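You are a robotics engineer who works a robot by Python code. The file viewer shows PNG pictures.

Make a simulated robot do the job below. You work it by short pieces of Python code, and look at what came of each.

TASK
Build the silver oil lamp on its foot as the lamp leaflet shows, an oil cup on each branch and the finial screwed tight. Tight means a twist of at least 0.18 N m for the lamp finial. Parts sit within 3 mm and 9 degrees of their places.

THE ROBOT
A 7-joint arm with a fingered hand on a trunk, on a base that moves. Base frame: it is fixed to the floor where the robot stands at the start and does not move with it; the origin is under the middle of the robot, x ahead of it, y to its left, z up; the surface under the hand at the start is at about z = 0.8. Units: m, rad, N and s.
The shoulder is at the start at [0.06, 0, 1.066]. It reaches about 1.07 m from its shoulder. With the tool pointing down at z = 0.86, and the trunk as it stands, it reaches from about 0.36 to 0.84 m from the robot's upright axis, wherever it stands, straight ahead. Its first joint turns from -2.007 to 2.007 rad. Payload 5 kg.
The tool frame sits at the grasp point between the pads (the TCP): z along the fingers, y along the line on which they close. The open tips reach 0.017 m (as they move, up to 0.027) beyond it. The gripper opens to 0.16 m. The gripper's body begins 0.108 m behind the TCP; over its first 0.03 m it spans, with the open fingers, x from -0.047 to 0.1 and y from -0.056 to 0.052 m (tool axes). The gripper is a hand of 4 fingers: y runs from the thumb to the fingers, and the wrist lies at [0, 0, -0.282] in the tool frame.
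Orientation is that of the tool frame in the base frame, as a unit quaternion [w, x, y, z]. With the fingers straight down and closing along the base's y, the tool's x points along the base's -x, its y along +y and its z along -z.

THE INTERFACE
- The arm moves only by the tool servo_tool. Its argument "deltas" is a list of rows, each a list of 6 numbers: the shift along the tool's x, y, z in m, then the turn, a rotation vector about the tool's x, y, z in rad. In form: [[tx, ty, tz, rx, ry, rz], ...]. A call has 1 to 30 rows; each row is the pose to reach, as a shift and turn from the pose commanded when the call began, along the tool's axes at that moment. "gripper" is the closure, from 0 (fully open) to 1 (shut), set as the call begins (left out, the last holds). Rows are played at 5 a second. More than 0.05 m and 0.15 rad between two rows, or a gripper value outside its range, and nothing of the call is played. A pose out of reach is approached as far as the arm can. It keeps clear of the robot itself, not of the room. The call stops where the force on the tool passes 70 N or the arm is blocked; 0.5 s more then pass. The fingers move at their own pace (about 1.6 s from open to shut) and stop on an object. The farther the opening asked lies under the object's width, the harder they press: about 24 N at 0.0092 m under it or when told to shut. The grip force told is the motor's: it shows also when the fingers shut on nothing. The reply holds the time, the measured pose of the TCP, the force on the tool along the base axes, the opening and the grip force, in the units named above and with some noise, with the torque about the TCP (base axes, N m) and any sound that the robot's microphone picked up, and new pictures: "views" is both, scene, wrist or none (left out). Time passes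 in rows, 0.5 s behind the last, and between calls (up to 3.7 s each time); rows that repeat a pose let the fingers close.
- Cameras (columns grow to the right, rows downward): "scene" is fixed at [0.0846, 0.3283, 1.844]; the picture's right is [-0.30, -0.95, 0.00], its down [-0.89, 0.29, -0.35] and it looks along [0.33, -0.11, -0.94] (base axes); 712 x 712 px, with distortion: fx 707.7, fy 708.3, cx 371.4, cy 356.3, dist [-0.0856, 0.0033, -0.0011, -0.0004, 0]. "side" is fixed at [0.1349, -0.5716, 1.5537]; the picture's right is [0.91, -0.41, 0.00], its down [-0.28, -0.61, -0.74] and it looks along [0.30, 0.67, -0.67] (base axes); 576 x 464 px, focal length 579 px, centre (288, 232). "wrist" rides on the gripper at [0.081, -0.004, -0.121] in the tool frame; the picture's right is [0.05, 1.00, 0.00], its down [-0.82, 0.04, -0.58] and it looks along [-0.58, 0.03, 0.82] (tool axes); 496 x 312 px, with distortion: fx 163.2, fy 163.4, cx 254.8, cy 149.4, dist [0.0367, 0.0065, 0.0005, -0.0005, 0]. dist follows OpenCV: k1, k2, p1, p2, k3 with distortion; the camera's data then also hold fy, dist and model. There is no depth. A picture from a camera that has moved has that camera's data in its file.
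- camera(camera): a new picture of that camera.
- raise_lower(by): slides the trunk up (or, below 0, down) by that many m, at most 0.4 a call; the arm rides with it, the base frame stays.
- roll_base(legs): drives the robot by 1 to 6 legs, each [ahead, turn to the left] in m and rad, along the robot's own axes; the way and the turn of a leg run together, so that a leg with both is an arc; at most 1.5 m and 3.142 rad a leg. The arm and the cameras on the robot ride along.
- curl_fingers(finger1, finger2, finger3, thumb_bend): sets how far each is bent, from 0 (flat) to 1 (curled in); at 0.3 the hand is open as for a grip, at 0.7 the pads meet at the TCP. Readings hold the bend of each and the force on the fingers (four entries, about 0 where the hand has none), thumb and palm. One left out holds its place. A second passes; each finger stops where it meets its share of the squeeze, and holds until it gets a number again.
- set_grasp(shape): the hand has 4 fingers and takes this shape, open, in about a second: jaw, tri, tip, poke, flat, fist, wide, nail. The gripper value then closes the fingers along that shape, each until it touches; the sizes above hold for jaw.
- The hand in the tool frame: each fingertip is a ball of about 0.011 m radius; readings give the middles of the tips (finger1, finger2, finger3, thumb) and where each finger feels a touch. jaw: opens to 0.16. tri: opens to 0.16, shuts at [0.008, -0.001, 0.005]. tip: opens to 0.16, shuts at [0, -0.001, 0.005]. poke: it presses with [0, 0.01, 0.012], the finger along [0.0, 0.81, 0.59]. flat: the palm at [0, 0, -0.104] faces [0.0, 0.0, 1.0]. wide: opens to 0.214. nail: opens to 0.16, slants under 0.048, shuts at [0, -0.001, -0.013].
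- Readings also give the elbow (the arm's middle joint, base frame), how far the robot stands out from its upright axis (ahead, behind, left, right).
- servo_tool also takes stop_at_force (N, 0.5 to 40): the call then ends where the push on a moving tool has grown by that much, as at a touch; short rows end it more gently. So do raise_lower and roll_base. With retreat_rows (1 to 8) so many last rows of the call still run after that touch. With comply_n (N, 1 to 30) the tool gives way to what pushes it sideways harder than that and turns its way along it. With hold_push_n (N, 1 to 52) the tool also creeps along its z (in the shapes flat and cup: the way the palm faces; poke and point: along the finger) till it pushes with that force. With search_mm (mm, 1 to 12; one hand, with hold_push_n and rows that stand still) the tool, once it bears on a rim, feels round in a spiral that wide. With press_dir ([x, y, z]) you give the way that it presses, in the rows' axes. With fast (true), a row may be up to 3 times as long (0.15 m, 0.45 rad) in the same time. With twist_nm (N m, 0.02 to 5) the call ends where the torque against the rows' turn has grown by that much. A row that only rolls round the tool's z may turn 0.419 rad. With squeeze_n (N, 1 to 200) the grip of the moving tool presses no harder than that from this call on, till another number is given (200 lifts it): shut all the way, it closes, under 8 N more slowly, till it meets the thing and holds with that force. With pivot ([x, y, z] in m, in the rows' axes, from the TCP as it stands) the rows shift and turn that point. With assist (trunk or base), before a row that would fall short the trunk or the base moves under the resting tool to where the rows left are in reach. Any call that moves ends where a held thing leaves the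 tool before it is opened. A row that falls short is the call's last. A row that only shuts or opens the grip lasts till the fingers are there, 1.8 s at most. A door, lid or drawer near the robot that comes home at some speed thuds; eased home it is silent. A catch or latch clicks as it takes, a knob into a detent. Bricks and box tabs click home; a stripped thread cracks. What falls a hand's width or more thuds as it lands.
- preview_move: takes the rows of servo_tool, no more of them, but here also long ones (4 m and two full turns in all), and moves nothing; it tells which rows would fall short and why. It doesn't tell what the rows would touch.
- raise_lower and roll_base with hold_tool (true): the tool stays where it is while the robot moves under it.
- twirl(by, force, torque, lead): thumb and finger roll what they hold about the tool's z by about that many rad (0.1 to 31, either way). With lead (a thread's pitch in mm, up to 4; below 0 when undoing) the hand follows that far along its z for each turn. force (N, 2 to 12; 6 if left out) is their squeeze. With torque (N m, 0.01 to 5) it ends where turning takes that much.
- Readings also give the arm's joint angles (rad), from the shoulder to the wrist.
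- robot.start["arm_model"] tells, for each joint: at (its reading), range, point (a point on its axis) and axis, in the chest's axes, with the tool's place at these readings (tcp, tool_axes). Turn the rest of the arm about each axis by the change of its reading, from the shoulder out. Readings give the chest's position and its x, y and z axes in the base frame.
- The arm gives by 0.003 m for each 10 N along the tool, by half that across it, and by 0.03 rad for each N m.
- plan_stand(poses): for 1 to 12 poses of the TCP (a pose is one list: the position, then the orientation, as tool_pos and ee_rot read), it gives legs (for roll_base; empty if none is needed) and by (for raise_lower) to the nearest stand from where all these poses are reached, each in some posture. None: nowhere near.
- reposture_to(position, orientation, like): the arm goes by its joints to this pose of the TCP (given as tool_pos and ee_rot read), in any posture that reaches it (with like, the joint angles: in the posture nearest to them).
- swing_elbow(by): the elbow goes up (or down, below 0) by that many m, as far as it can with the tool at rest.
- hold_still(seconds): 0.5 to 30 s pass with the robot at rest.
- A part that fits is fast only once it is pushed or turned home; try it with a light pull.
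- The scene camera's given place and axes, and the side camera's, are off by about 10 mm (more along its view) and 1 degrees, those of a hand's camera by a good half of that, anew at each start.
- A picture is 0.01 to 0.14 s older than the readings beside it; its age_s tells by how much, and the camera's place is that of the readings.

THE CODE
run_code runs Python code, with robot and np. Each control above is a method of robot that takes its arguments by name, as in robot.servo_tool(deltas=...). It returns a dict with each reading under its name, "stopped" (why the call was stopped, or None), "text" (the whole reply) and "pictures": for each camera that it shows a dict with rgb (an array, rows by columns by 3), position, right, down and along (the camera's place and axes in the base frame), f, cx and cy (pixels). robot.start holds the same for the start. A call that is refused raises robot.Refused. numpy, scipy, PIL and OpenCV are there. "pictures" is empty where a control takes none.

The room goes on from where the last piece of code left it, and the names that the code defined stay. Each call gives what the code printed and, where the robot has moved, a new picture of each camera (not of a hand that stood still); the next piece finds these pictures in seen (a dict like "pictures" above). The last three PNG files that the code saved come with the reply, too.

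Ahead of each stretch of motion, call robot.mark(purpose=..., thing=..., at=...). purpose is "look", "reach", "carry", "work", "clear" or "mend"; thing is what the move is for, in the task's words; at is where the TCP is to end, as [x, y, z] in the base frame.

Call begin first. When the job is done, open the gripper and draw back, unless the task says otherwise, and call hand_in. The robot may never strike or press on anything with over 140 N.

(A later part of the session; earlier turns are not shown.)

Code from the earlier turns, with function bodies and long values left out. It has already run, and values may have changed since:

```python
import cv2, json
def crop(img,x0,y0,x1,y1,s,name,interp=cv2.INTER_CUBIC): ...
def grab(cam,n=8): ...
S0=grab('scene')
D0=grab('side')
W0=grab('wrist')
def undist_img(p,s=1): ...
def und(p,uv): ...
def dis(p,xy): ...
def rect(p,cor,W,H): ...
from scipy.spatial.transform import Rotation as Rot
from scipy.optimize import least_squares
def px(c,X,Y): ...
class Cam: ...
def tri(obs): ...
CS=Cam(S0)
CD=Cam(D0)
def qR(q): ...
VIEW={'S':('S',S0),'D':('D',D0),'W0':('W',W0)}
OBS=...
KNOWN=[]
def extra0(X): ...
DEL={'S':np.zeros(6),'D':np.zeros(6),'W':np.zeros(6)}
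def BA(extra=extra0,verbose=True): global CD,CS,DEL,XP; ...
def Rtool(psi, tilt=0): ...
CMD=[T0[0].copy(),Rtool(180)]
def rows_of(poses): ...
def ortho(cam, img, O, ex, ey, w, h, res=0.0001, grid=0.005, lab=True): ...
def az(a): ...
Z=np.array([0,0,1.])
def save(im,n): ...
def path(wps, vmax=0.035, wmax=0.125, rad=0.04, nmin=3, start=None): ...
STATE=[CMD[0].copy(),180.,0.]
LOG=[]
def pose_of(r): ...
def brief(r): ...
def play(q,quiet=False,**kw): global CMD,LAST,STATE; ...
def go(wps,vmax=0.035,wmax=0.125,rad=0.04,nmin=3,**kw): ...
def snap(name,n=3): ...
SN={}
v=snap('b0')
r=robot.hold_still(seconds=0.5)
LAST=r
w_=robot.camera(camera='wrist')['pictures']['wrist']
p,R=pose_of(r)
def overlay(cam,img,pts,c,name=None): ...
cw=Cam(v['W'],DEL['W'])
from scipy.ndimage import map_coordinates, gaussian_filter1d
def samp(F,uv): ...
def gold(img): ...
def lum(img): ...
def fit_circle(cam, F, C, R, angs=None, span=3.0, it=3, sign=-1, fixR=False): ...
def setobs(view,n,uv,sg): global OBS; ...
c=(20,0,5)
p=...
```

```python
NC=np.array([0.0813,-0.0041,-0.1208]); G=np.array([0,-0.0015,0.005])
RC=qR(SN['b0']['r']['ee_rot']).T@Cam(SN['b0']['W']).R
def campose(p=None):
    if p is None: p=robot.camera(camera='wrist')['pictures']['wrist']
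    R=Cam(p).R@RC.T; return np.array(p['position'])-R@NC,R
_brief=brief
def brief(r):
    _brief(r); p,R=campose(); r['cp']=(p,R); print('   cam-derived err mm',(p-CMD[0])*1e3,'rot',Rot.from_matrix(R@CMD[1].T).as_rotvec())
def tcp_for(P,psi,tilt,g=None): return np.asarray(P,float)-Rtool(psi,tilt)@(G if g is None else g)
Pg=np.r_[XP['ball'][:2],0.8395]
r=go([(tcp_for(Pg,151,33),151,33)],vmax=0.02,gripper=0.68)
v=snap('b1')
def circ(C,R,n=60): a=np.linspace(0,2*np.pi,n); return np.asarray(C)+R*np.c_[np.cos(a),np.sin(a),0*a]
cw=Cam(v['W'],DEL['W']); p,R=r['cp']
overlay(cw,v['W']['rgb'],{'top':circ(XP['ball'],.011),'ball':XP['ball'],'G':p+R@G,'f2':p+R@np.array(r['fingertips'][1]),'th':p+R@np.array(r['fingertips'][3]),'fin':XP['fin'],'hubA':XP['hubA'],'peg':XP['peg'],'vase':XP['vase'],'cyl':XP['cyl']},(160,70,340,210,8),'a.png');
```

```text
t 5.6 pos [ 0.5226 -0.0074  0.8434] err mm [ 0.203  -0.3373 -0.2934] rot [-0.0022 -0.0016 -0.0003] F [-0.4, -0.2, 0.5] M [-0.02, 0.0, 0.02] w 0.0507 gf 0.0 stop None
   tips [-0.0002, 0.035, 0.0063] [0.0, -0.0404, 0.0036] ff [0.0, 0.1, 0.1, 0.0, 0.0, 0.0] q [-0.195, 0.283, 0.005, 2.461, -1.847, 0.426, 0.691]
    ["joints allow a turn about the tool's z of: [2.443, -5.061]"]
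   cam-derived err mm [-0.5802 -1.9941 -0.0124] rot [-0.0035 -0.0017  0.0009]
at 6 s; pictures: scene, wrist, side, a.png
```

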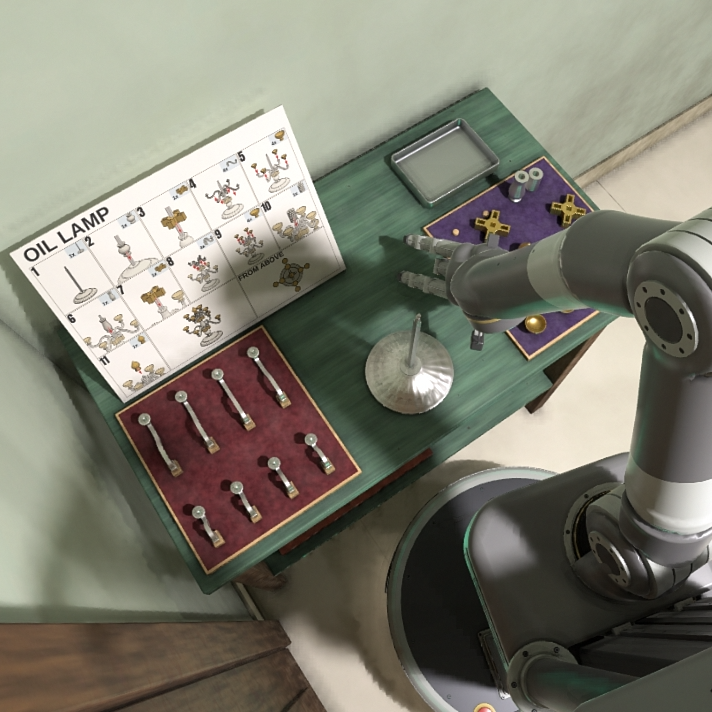

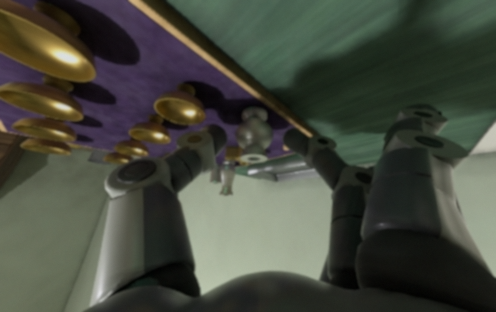

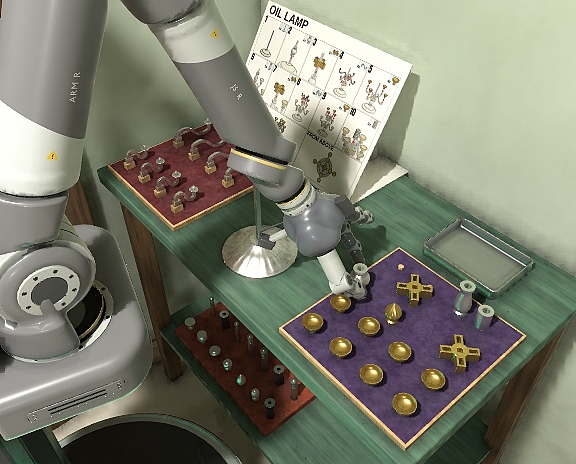

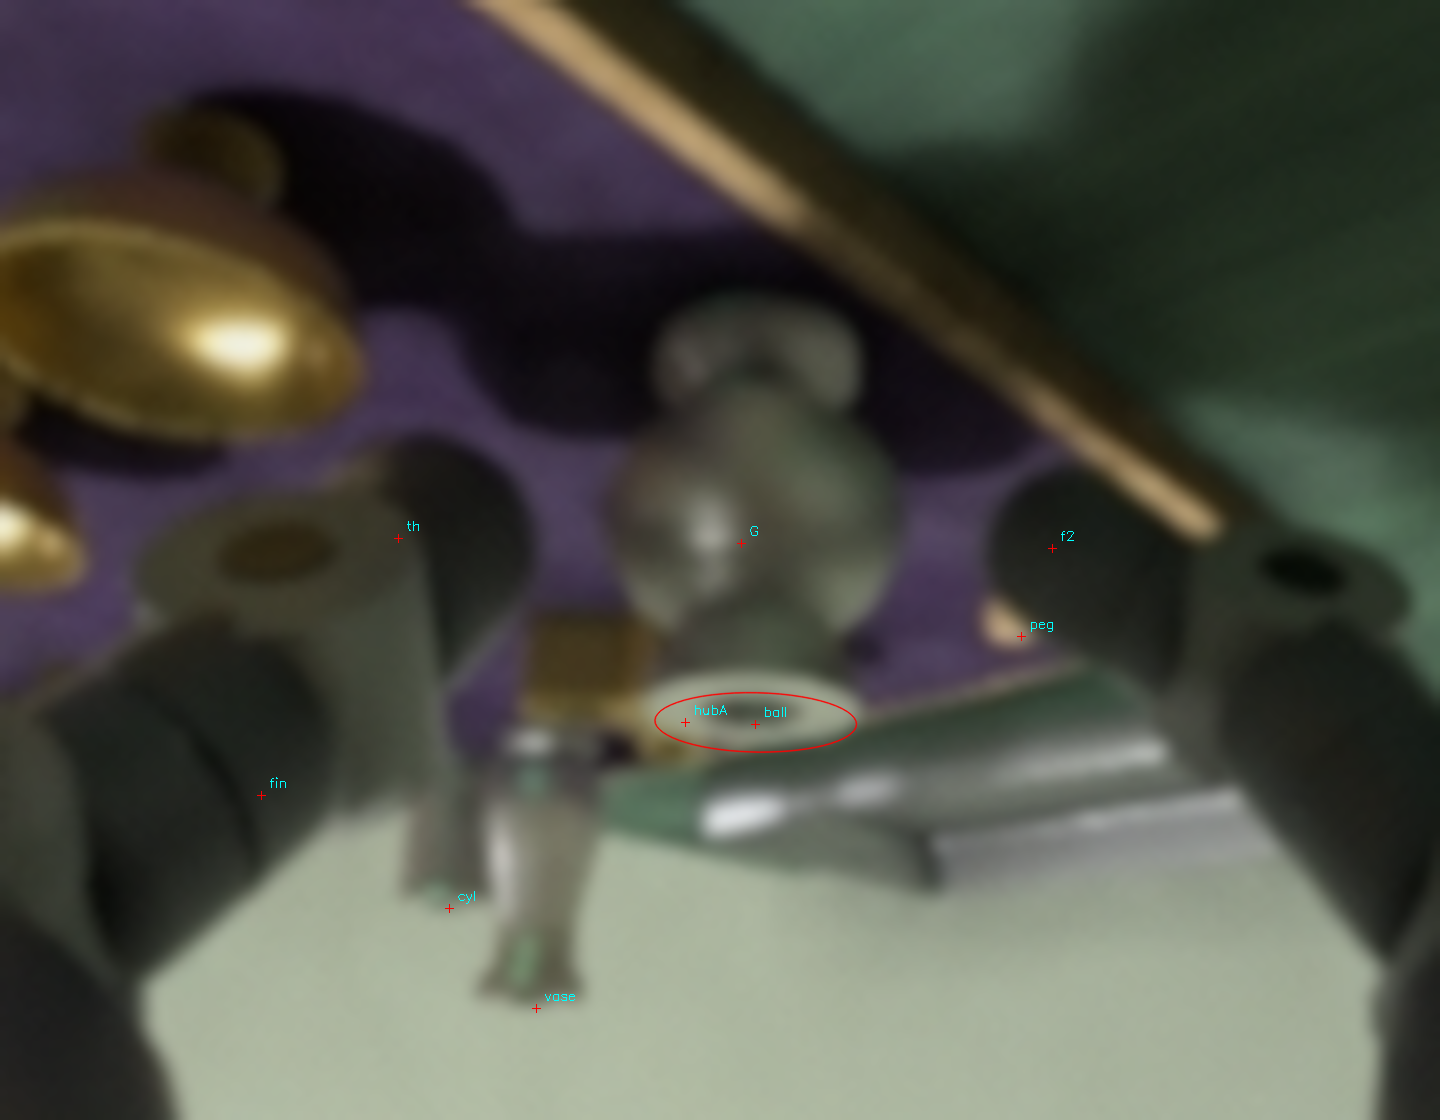

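```python
TOOLPTS=[]
def wcam_tool(d):
    p=dict(W0); p['position']=NC; p['right'],p['down'],p['along']=RC.T
    return Cam(p,d)
def tipobs(r,c,f2,th):
    TOOLPTS.append((np.r_[0,r['fingertips'][1][1:]],px(c,*f2),.7)); TOOLPTS.append((np.r_[0,r['fingertips'][3][1:]],px(c,*th),.7))
tipobs(SN['b1']['r'],(160,70,8),(1082,557),(433,537))
tipobs({'fingertips':[0,[0,.0408,.0062],0,[0,-.0449,.0041]]},(0,0,3),(897,421),(618,409))
VIEW['Wb1']=('W',SN['b1']['W'])
c=(160,70,8)
for n,xy,sg in [('ball',(754,712),.3),('vase',(531,995),.4),('cyl',(445,893),.7),('peg',(1008,627),.6)]: setobs('Wb1',n,px(c,*xy),sg)
import inspect
def BA(extra=extra0,verbose=True,ps=(5e-4,1.5e-3)):
    global DEL,XP,CS,CD,VD
    names=sorted({o[1] for o in OBS}); 
    cams={k:Cam(p,DEL[t]) for k,(t,p) in VIEW.items()}
    X0=[XP[n] if n in XP else tri([(cams[o[0]],o[2]) for o in OBS if o[1]==n])[0] for n in names]
    wv=[k for k,(t,p) in VIEW.items() if t=='W']
    x0=np.r_[DEL['S'],DEL['D'],DEL['W'],np.zeros(6*len(wv)),np.ravel(X0)]
    o0=18+6*len(wv); idx={n:i for i,n in enumerate(names)}
    byv={k:[o for o in OBS if o[0]==k] for k in VIEW}
    byv={k:(ol,[idx[o[1]] for o in ol],np.array([o[2] for o in ol]),np.array([o[3] for o in ol])[:,None]) for k,ol in byv.items() if ol}
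    TX=np.array([t[0] for t in TOOLPTS]); TU=np.array([t[1] for t in TOOLPTS]); TS=np.array([t[2] for t in TOOLPTS])[:,None]
    def res(x,full=False):
        D={'S':x[:6],'D':x[6:12],'W':x[12:18]}; Xs=x[o0:].reshape(-1,3); X=dict(zip(names,Xs))
        cams={k:Cam(p,D[t]+(x[18+6*wv.index(k):24+6*wv.index(k)] if t=='W' else 0)) for k,(t,p) in VIEW.items()}
        r=[]; info=[]
        for k,(ol,ii,uv,sg) in byv.items():
            e=cams[k].proj(Xs[ii])-uv; r+=list((e/sg).ravel())
            if full: info+=[(k,o[1],ee) for o,ee in zip(ol,e)]
        for k,Xk,uv,sg in KNOWN:
            e=cams[k].proj(Xk)-uv; r+=list(e/sg); info.append((k,'known',e))
        e=wcam_tool(D['W']).proj(TX)-TU; r+=list((e/TS).ravel()); info+=[('tool','tip',ee) for ee in e]
        r+=extra(X)
        s=np.array([.008,.008,.012,.012,.012,.012])
        r+=list(D['S']/s)+list(D['D']/s)+list(D['W']/(s*.55))
        r+=list((x[18:o0].reshape(-1,6)/np.array([ps[0]]*3+[ps[1]]*3)).ravel())
        return (info,X,D,dict(zip(wv,x[18:o0].reshape(-1,6)))) if full else np.array(r)
    r=least_squares(res,x0,loss='soft_l1',f_scale=2,x_scale='jac',max_nfev=25)
    info,X_,DEL,VD=res(r.x,True); XP.update(X_)
    cov=np.linalg.inv(r.jac.T@r.jac); sd=np.sqrt(np.diag(cov))
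    CS=Cam(S0,DEL['S']); CD=Cam(D0,DEL['D'])
    if verbose:
        print('cost',r.cost,len(r.fun)-len(r.x),DEL,sd[12:18]); print(VD)
        for k,n,e in info:
            if np.abs(e).max()>0.8: print('  res',k,n,e)
        for n in (names if verbose is True else verbose): print(n,XP[n],sd[o0+3*idx[n]:o0+3*idx[n]+3])
BA(verbose=['ball','tip','foot','hubA','pm1','L1','c4'])
p,R=SN['b1']['r']['cp']; print((XP['ball']-Z*.023-p)@R, XP['ball']-(p+R@G))
```

```text
cost 47.206036794308744 145 {'S': array([ 0.0024, -0.0015, -0.0187,  0.0012,  0.0093,  0.0096]), 'D': array([ 0.0059, -0.0027, -0.0038, -0.0028, -0.001 ,  0.0095]), 'W': array([-0.0025,  0.0021, -0.0022, -0.0149,  0.0038,  0.0096])} [0.0007 0.0006 0.001  0.0028 0.0029 0.0028]
{'W0': array([ 0.0002, -0.    , -0.    ,  0.0007, -0.0011,  0.0009]), 'Wb0': array([-0.    , -0.0002,  0.0001, -0.0001,  0.0008,  0.0005]), 'Wb1': array([ 0.0001,  0.0004, -0.0001, -0.0013,  0.0008, -0.0004])}
  res D h0_fp [0.2644 1.2777]
  res Wb1 peg [0.9913 0.0722]
  res D known [-1.1477 -3.2498]
  res tool tip [-1.5078 -0.7094]
  res tool tip [-1.6819  0.6629]
  res tool tip [ 0.7769 -1.2695]
  res tool tip [1.4432 0.8903]
ball [ 0.5234 -0.012   0.86  ] [0.0008 0.0007 0.0008]
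tip [0.4069 0.15   1.0255] [0.0011 0.001  0.0014]
foot [0.4069 0.15   0.8348] [0.0011 0.001  0.0017]
hubA [ 0.5997 -0.0655  0.8317] [0.001  0.0008 0.0009]
pm1 [0.6403 0.0431 0.8131] [0.0012 0.0009 0.0013]
L1 [0.4996 0.3745 0.8438] [0.0014 0.0014 0.0013]
c4 [ 0.4697 -0.0452  0.8357] [0.0009 0.0008 0.0009]
[ 0.0013 -0.0018  0.0071] [-0.0001 -0.0003  0.0205]
at 6 s; pictures: none, as the robot has not moved
```

```python
def here(d=(0,0,0),dpsi=0,dt=0): return np.r_[STATE[0]+np.asarray(d,float),STATE[1]+dpsi,STATE[2]+dt]
r=play([here((0,0,-0.002))]*4,gripper=1.0,squeeze_n=15)
print(r['text'])
v=snap('b2')
cw=Cam(v['W'],DEL['W']); p,R=r['cp']
overlay(cw,v['W']['rgb'],{'top':circ(XP['ball'],.011),'ball':XP['ball'],'G':p+R@G,'f2':p+R@np.array(r['fingertips'][1]),'th':p+R@np.array(r['fingertips'][3]),'vase':XP['vase'],'cyl':XP['cyl']},(190,90,320,200,10),'a.png');
crop(v['D']['rgb'],320,240,400,320,12,'b.png',cv2.INTER_LANCZOS4)
```

```text
t 6.9 pos [ 0.5226 -0.0078  0.8424] err mm [ 0.203  -0.7373  0.7066] rot [-0.0009 -0.002   0.0021] F [0.3, 0.0, 0.0] M [-0.04, 0.03, 0.04] w 0.029 gf 14.9 stop None
   tips [-0.0002, 0.0223, 0.0055] [-0.0001, -0.0291, 0.0035] ff [0.0, 7.8, 0.1, 0.1, 7.9, 0.1] q [-0.195, 0.288, 0.007, 2.461, -1.861, 0.428, 0.705]
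    ['mean force: [-0.2, -0.13, -0.02]', 'touch: [-, [0.0022, 0.0148, 0.0059], -, [-0.002, -0.0191, 0.0048]]', "joints allow a turn about the tool's z of: [2.269, -5.061]"]
   cam-derived err mm [-0.5255 -1.5664 -0.4486] rot [-0.001   0.0007 -0.0009]
time: 6.9
tool_pos: [0.5226, -0.0078, 0.8424]
ee_rot: [0.276, 0.239, 0.928, -0.071]
contact_force: [0.3, 0.0, 0.0]
mean force: [-0.2, -0.13, -0.02]
moment: [-0.04, 0.03, 0.04]
grip_width: 0.029
gripper_force: 14.9
shape: tip
bend: [0.07, 0.64, 0.07, 0.62]
finger forces: [0.0, 7.8, 0.1, 0.1, 7.9, 0.1]
fingertips: [[0.0301, 0.1173, -0.0088], [-0.0002, 0.0223, 0.0055], [-0.0299, 0.117, -0.0083], [-0.0001, -0.0291, 0.0035]]
touch: [-, [0.0022, 0.0148, 0.0059], -, [-0.002, -0.0191, 0.0048]]
joint angles: [-0.195, 0.288, 0.007, 2.461, -1.861, 0.428, 0.705]
elbow: [0.2058, 0.0268, 1.4242]
joints allow a turn about the tool's z of: [2.269, -5.061]
trunk travel left (down, up): [-0.675, 0.315]
robot x, y, heading: [-0.0026, 0.0006, 0.002]
stands out: [0.613, 0.302, 0.345, 0.345]
chest position: [0.0004, -0.0001, 1.0657]
chest axes: [[1.0, 0.0, -0.0001], [0.0, 1.0, -0.0001], [0.0001, 0.0001, 1.0]]
at 7 s; pictures: scene, wrist, side, a.png, b.png
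```

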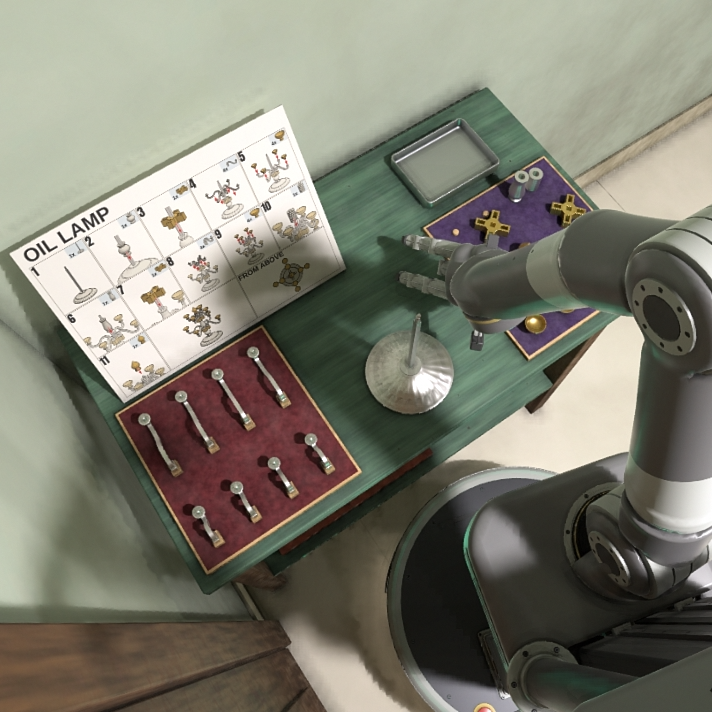

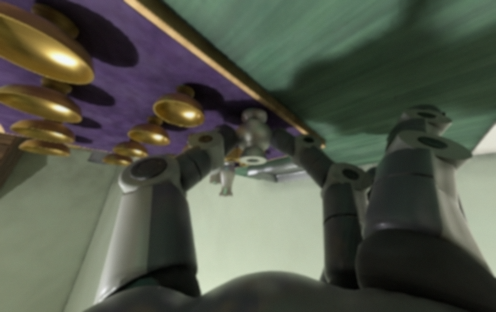

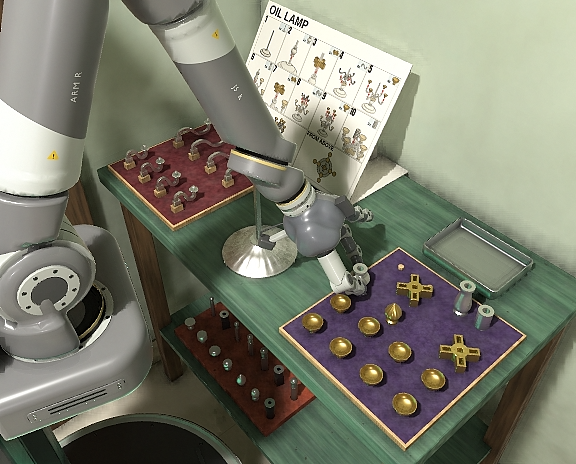

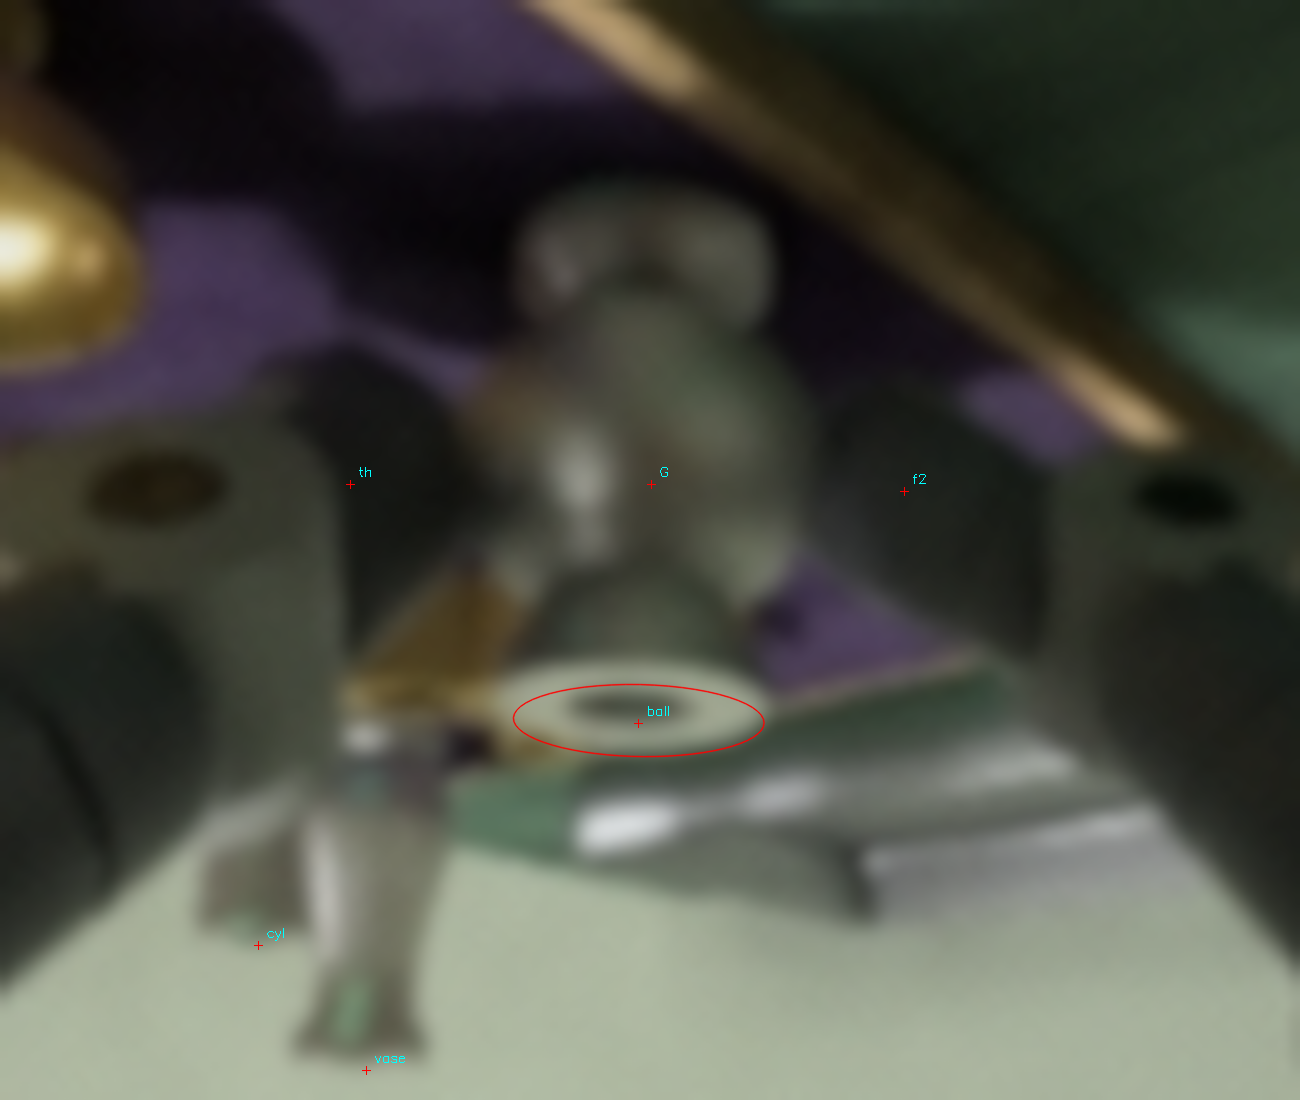

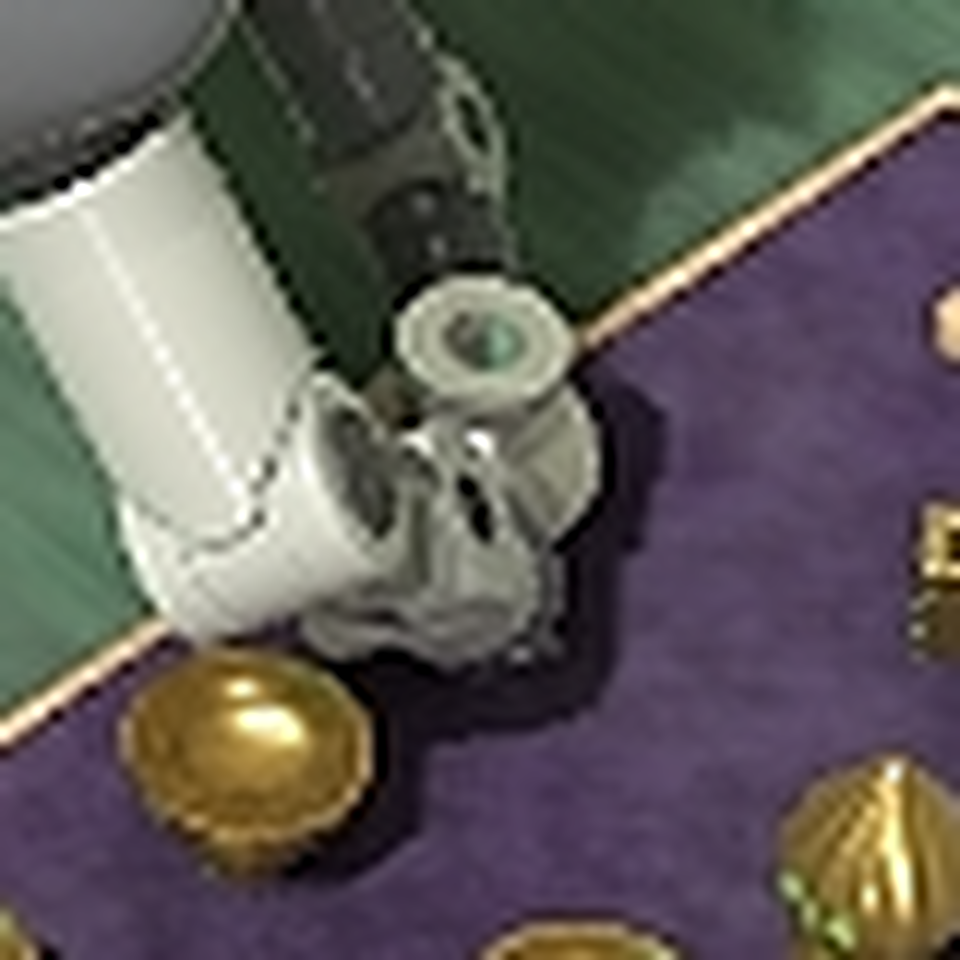

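```python
robot.mark(purpose='carry',thing='ball spacer',at=[0.407,0.15,0.862])
gb=np.array([0.0005,-0.0028,0.005])
p0=STATE[0].copy(); tgt=tcp_for(np.r_[XP['tip'][:2],1.056],151,33,gb)
r=go([(p0+[0,0,0.05],151,33),([0.515,0.005,1.085],151,33),(tgt+[0,0,0.022],151,33),(tgt,151,33)],rad=0.05,vmax=0.03)
v=snap('b3')
cw=Cam(v['W'],DEL['W']); p,R=r['cp']; B=p+R@gb
M={'top':circ(B+Z*.023,.011),'bot':circ(B-Z*.023,.011),'tip':XP['tip'],'rod':np.array([XP['tip'],XP['foot']])}
overlay(cw,v['W']['rgb'],M,(190,0,320,180,7),'a.png');
overlay(CD,v['D']['rgb'],M,(215,100,305,200,12),'b.png');
```

```text
t 10.8 pos [0.406  0.1545 1.0594] err mm [-0.2675  0.9256 -1.0657] rot [-0.0022 -0.0016 -0.0003] F [-0.2, -1.3, -2.3] M [0.0, -0.01, -0.02] w 0.0283 gf 15.3 stop None
   tips [-0.0002, 0.0223, 0.0055] [0.0, -0.0279, 0.0047] ff [0.0, 12.4, 0.0, 0.1, 12.5, 0.0] q [-0.347, -0.26, 0.414, 2.311, -0.859, 1.122, -0.314]
    ['touch: [-, [0.0011, 0.0149, 0.0055], -, [-0.0019, -0.0174, 0.005]]', "joints allow a turn about the tool's z of: [1.222, -2.793]"]
   cam-derived err mm [-0.446   0.0635  0.0126] rot [-0.0016 -0.0001  0.0008]
at 11 s; pictures: scene, wrist, side, a.png, b.png
```

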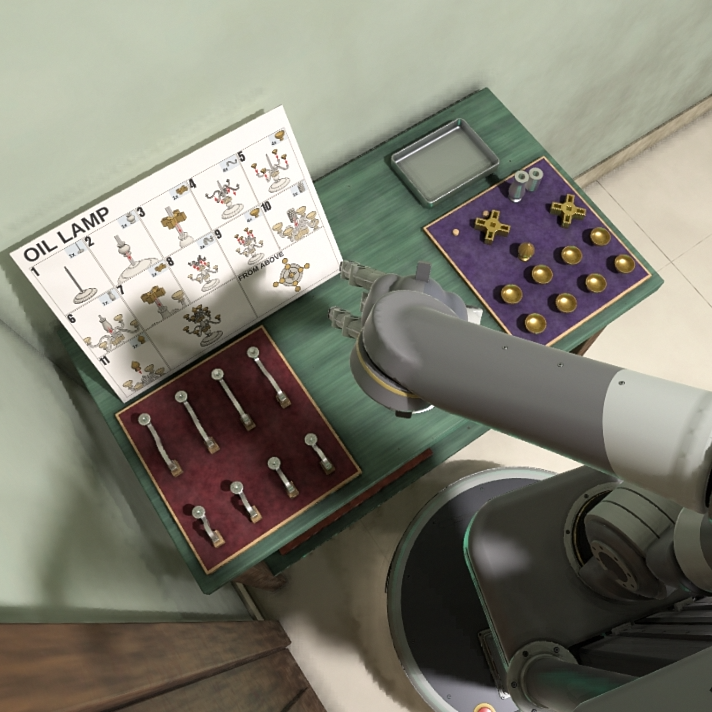

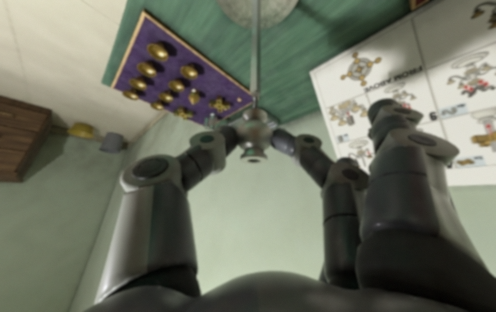

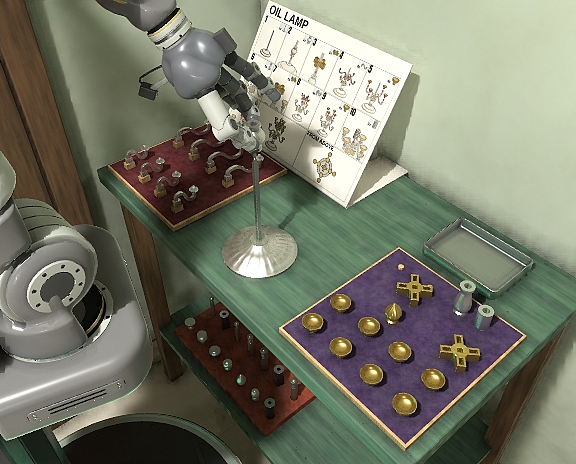

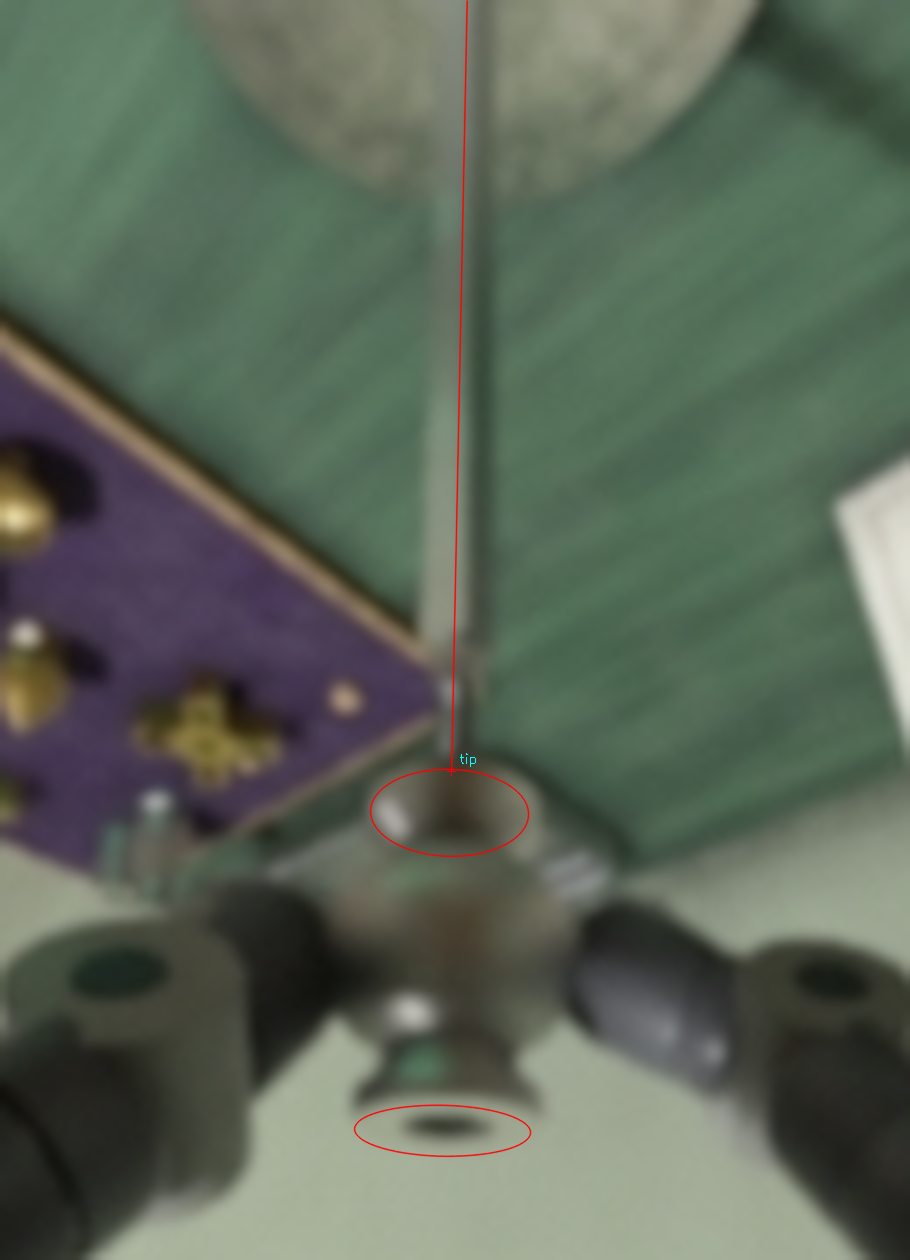

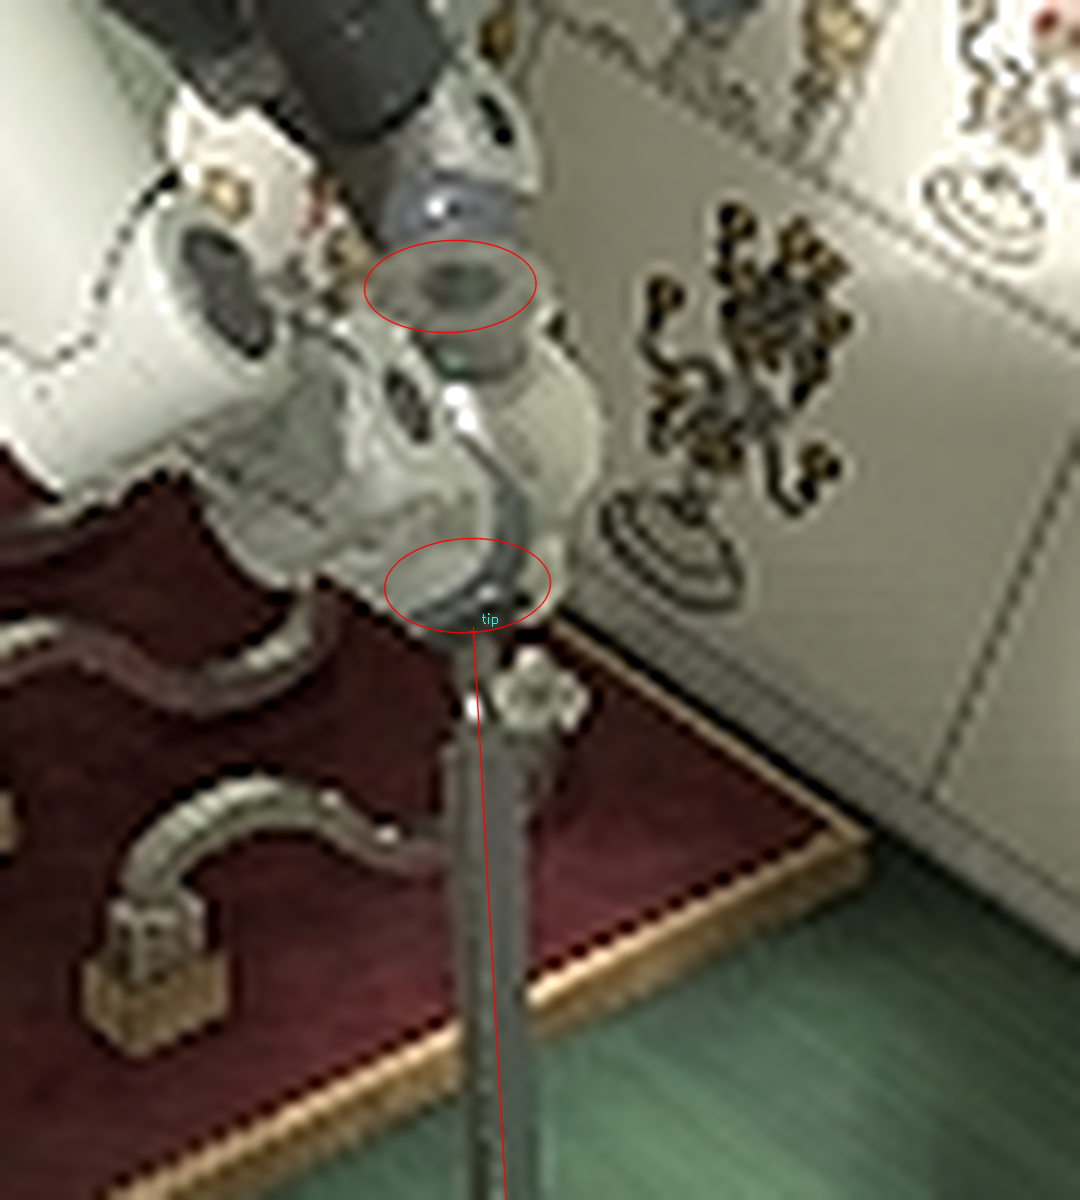

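```python
def line(d,step=0.005,dpsi=0,first=None):
    d=np.asarray(d,float); n=max(1,int(np.ceil(np.linalg.norm(d)/step)))
    f=np.zeros(3) if first is None else np.asarray(first,float)
    return [here(f+d*(i+1)/n,dpsi*(i+1)/n) for i in range(n)]
def resync(r,off=None):
    # after a stop: take the measured pose as the commanded one
    global CMD,STATE
    p=(np.array(r['tool_pos'])+r['cp'][0])/2
    STATE[0]=p.copy(); CMD[0]=p.copy()
r=play(line([0,0,-0.045],0.005,first=[-0.0007,0.0003,0]),stop_at_force=3)
v=snap('b4')
cw=Cam(v['W'],DEL['W']); p,R=r['cp']; B=p+R@gb
M={'top':circ(B+Z*.023,.011),'bot':circ(B-Z*.023,.011),'tip':XP['tip'],'rod':np.array([XP['tip'],XP['foot']])}
overlay(cw,v['W']['rgb'],M,(190,0,320,180,7),'a.png');
```

```text
t 13.0 pos [0.4063 0.1548 1.0154] err mm [ 0.7325  0.9256 -0.0657] rot [-0.0009 -0.002   0.0021] F [-0.2, 2.4, 0.1] M [0.03, -0.01, 0.02] w 0.0283 gf 15.2 stop None
   tips [0.0004, 0.023, 0.0061] [-0.0001, -0.0269, 0.0046] ff [0.0, 13.9, 0.0, 0.0, 12.0, 0.0] q [-0.337, -0.197, 0.445, 2.384, -0.904, 1.009, -0.15]
    ['touch: [-, [0.0011, 0.0148, 0.0051], -, [-0.0025, -0.0172, 0.0054]]', "joints allow a turn about the tool's z of: [3.142, -2.793]"]
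   cam-derived err mm [ 0.5744 -1.1817 -0.1855] rot [-0.0014 -0.0027  0.0003]
at 13 s; pictures: scene, wrist, side, a.png
```

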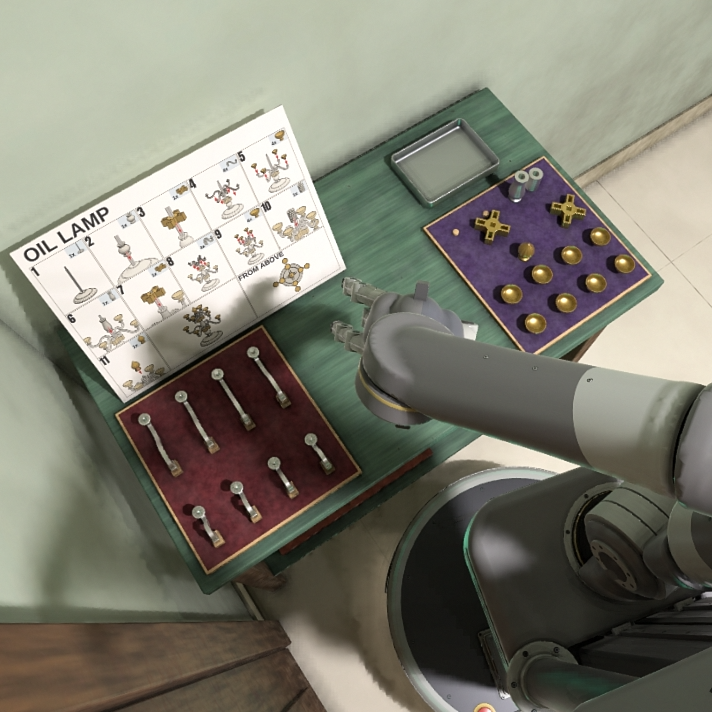

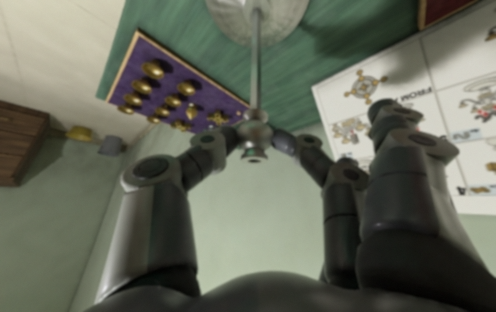

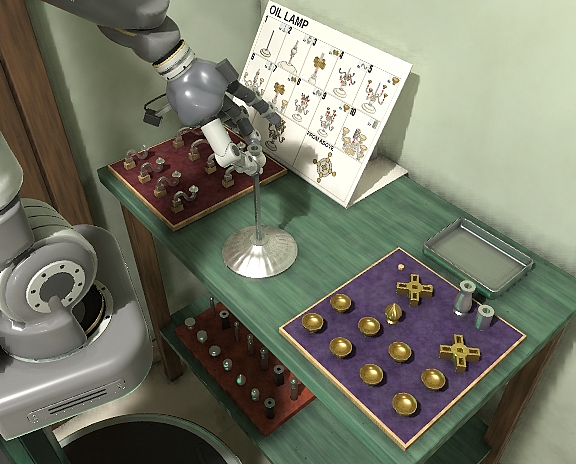

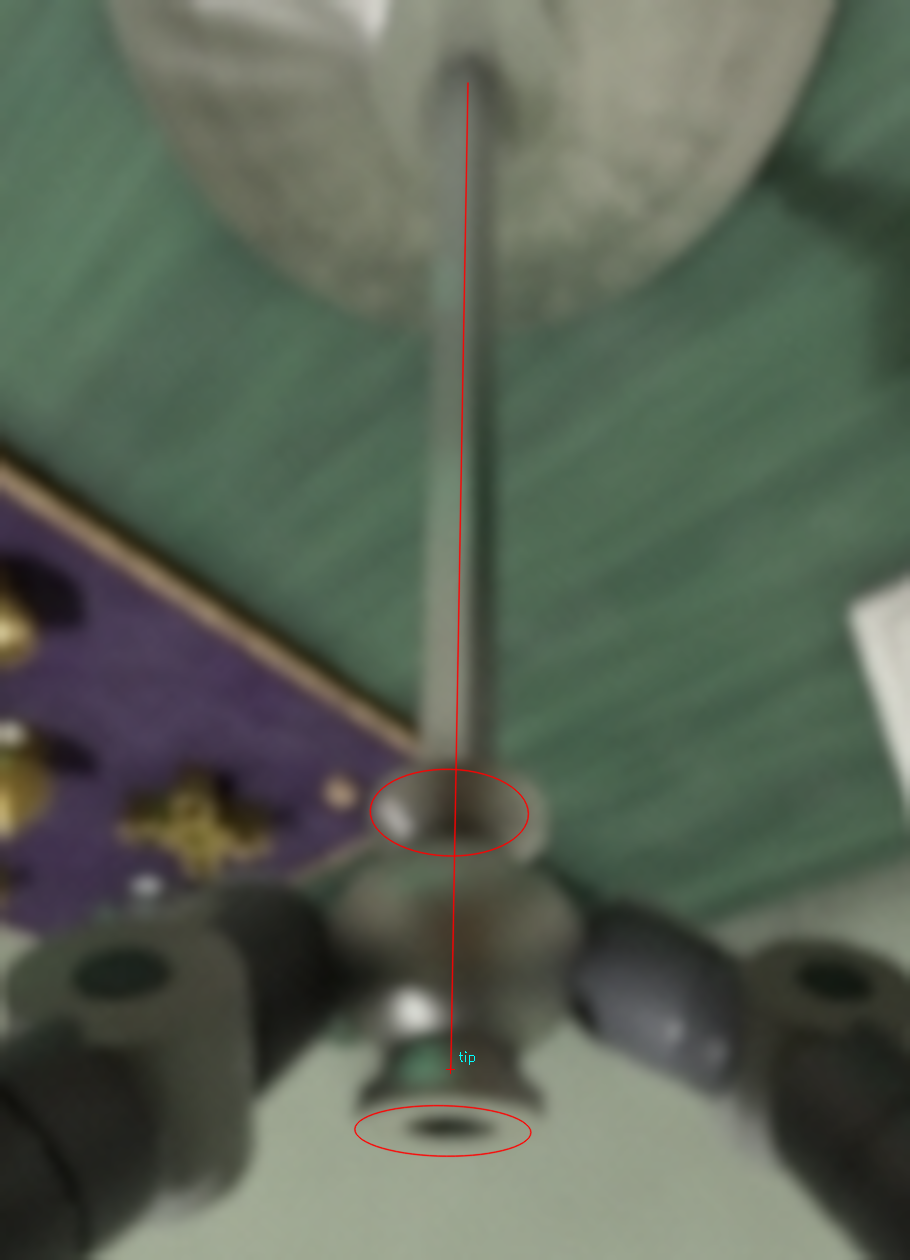

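```python
def resync(r):
    global CMD,STATE
    p=r['cp'][0]; STATE[0]=p.copy(); CMD[0]=p.copy()
r=play(line([0,0,-0.14],0.01,first=[0,0.0006,0]),stop_at_force=5)
print(r['text'])
v=snap('b5')
cw=Cam(v['W'],DEL['W']); p,R=r['cp']; B=p+R@gb; print(B)
M={'top':circ(B+Z*.023,.011),'bot':circ(B-Z*.023,.011),'tip':XP['tip'],'rod':np.array([XP['tip'],XP['foot']]),'ft':circ(XP['foot'],.016)}
overlay(cw,v['W']['rgb'],M,(160,40,350,312,5),'a.png');
overlay(CD,v['D']['rgb'],M,(180,130,310,290,8),'b.png');
```

```text
t 18.9 pos [0.4055 0.1553 0.8746] err mm [-0.0675  0.8256 -0.8657] rot [-0.0022 -0.0016 -0.0003] F [0.4, -0.5, -1.5] M [0.0, -0.01, 0.0] w 0.0282 gf 14.8 stop None
   tips [0.0004, 0.023, 0.0061] [-0.0001, -0.0269, 0.0046] ff [0.0, 12.8, 0.1, 0.1, 12.9, 0.0] q [-0.36, 0.169, 0.487, 2.519, -1.386, 0.819, 0.569]
    ['touch: [-, [0.0007, 0.0166, 0.0049], -, [-0.0019, -0.0172, 0.0054]]', "joints allow a turn about the tool's z of: [2.443, -3.491]"]
   cam-derived err mm [-0.4319 -0.3613 -0.7325] rot [-0.0012  0.0001 -0.0004]
time: 18.9
tool_pos: [0.4055, 0.1553, 0.8746]
ee_rot: [0.276, 0.24, 0.928, -0.072]
contact_force: [0.4, -0.5, -1.5]
moment: [0.0, -0.01, 0.0]
grip_width: 0.0282
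gripper_force: 14.8
shape: tip
bend: [0.27, 0.64, 0.27, 0.62]
finger forces: [0.0, 12.8, 0.1, 0.1, 12.9, 0.0]
fingertips: [[0.0302, 0.0953, 0.0043], [0.0004, 0.023, 0.0061], [-0.0305, 0.0949, 0.0042], [-0.0001, -0.0269, 0.0046]]
touch: [-, [0.0007, 0.0166, 0.0049], -, [-0.0019, -0.0172, 0.0054]]
joint angles: [-0.36, 0.169, 0.487, 2.519, -1.386, 0.819, 0.569]
elbow: [0.1474, 0.0503, 1.4391]
joints allow a turn about the tool's z of: [2.443, -3.491]
trunk travel left (down, up): [-0.675, 0.315]
robot x, y, heading: [-0.0026, 0.0006, 0.002]
stands out: [0.493, 0.302, 0.345, 0.345]
chest position: [0.0005, 0.0001, 1.0657]
chest axes: [[1.0, 0.0001, -0.0002], [-0.0001, 1.0, -0.0003], [0.0002, 0.0003, 1.0]]
[0.4058 0.1505 0.8703]
at 19 s; pictures: scene, wrist, side, a.png, b.png
```

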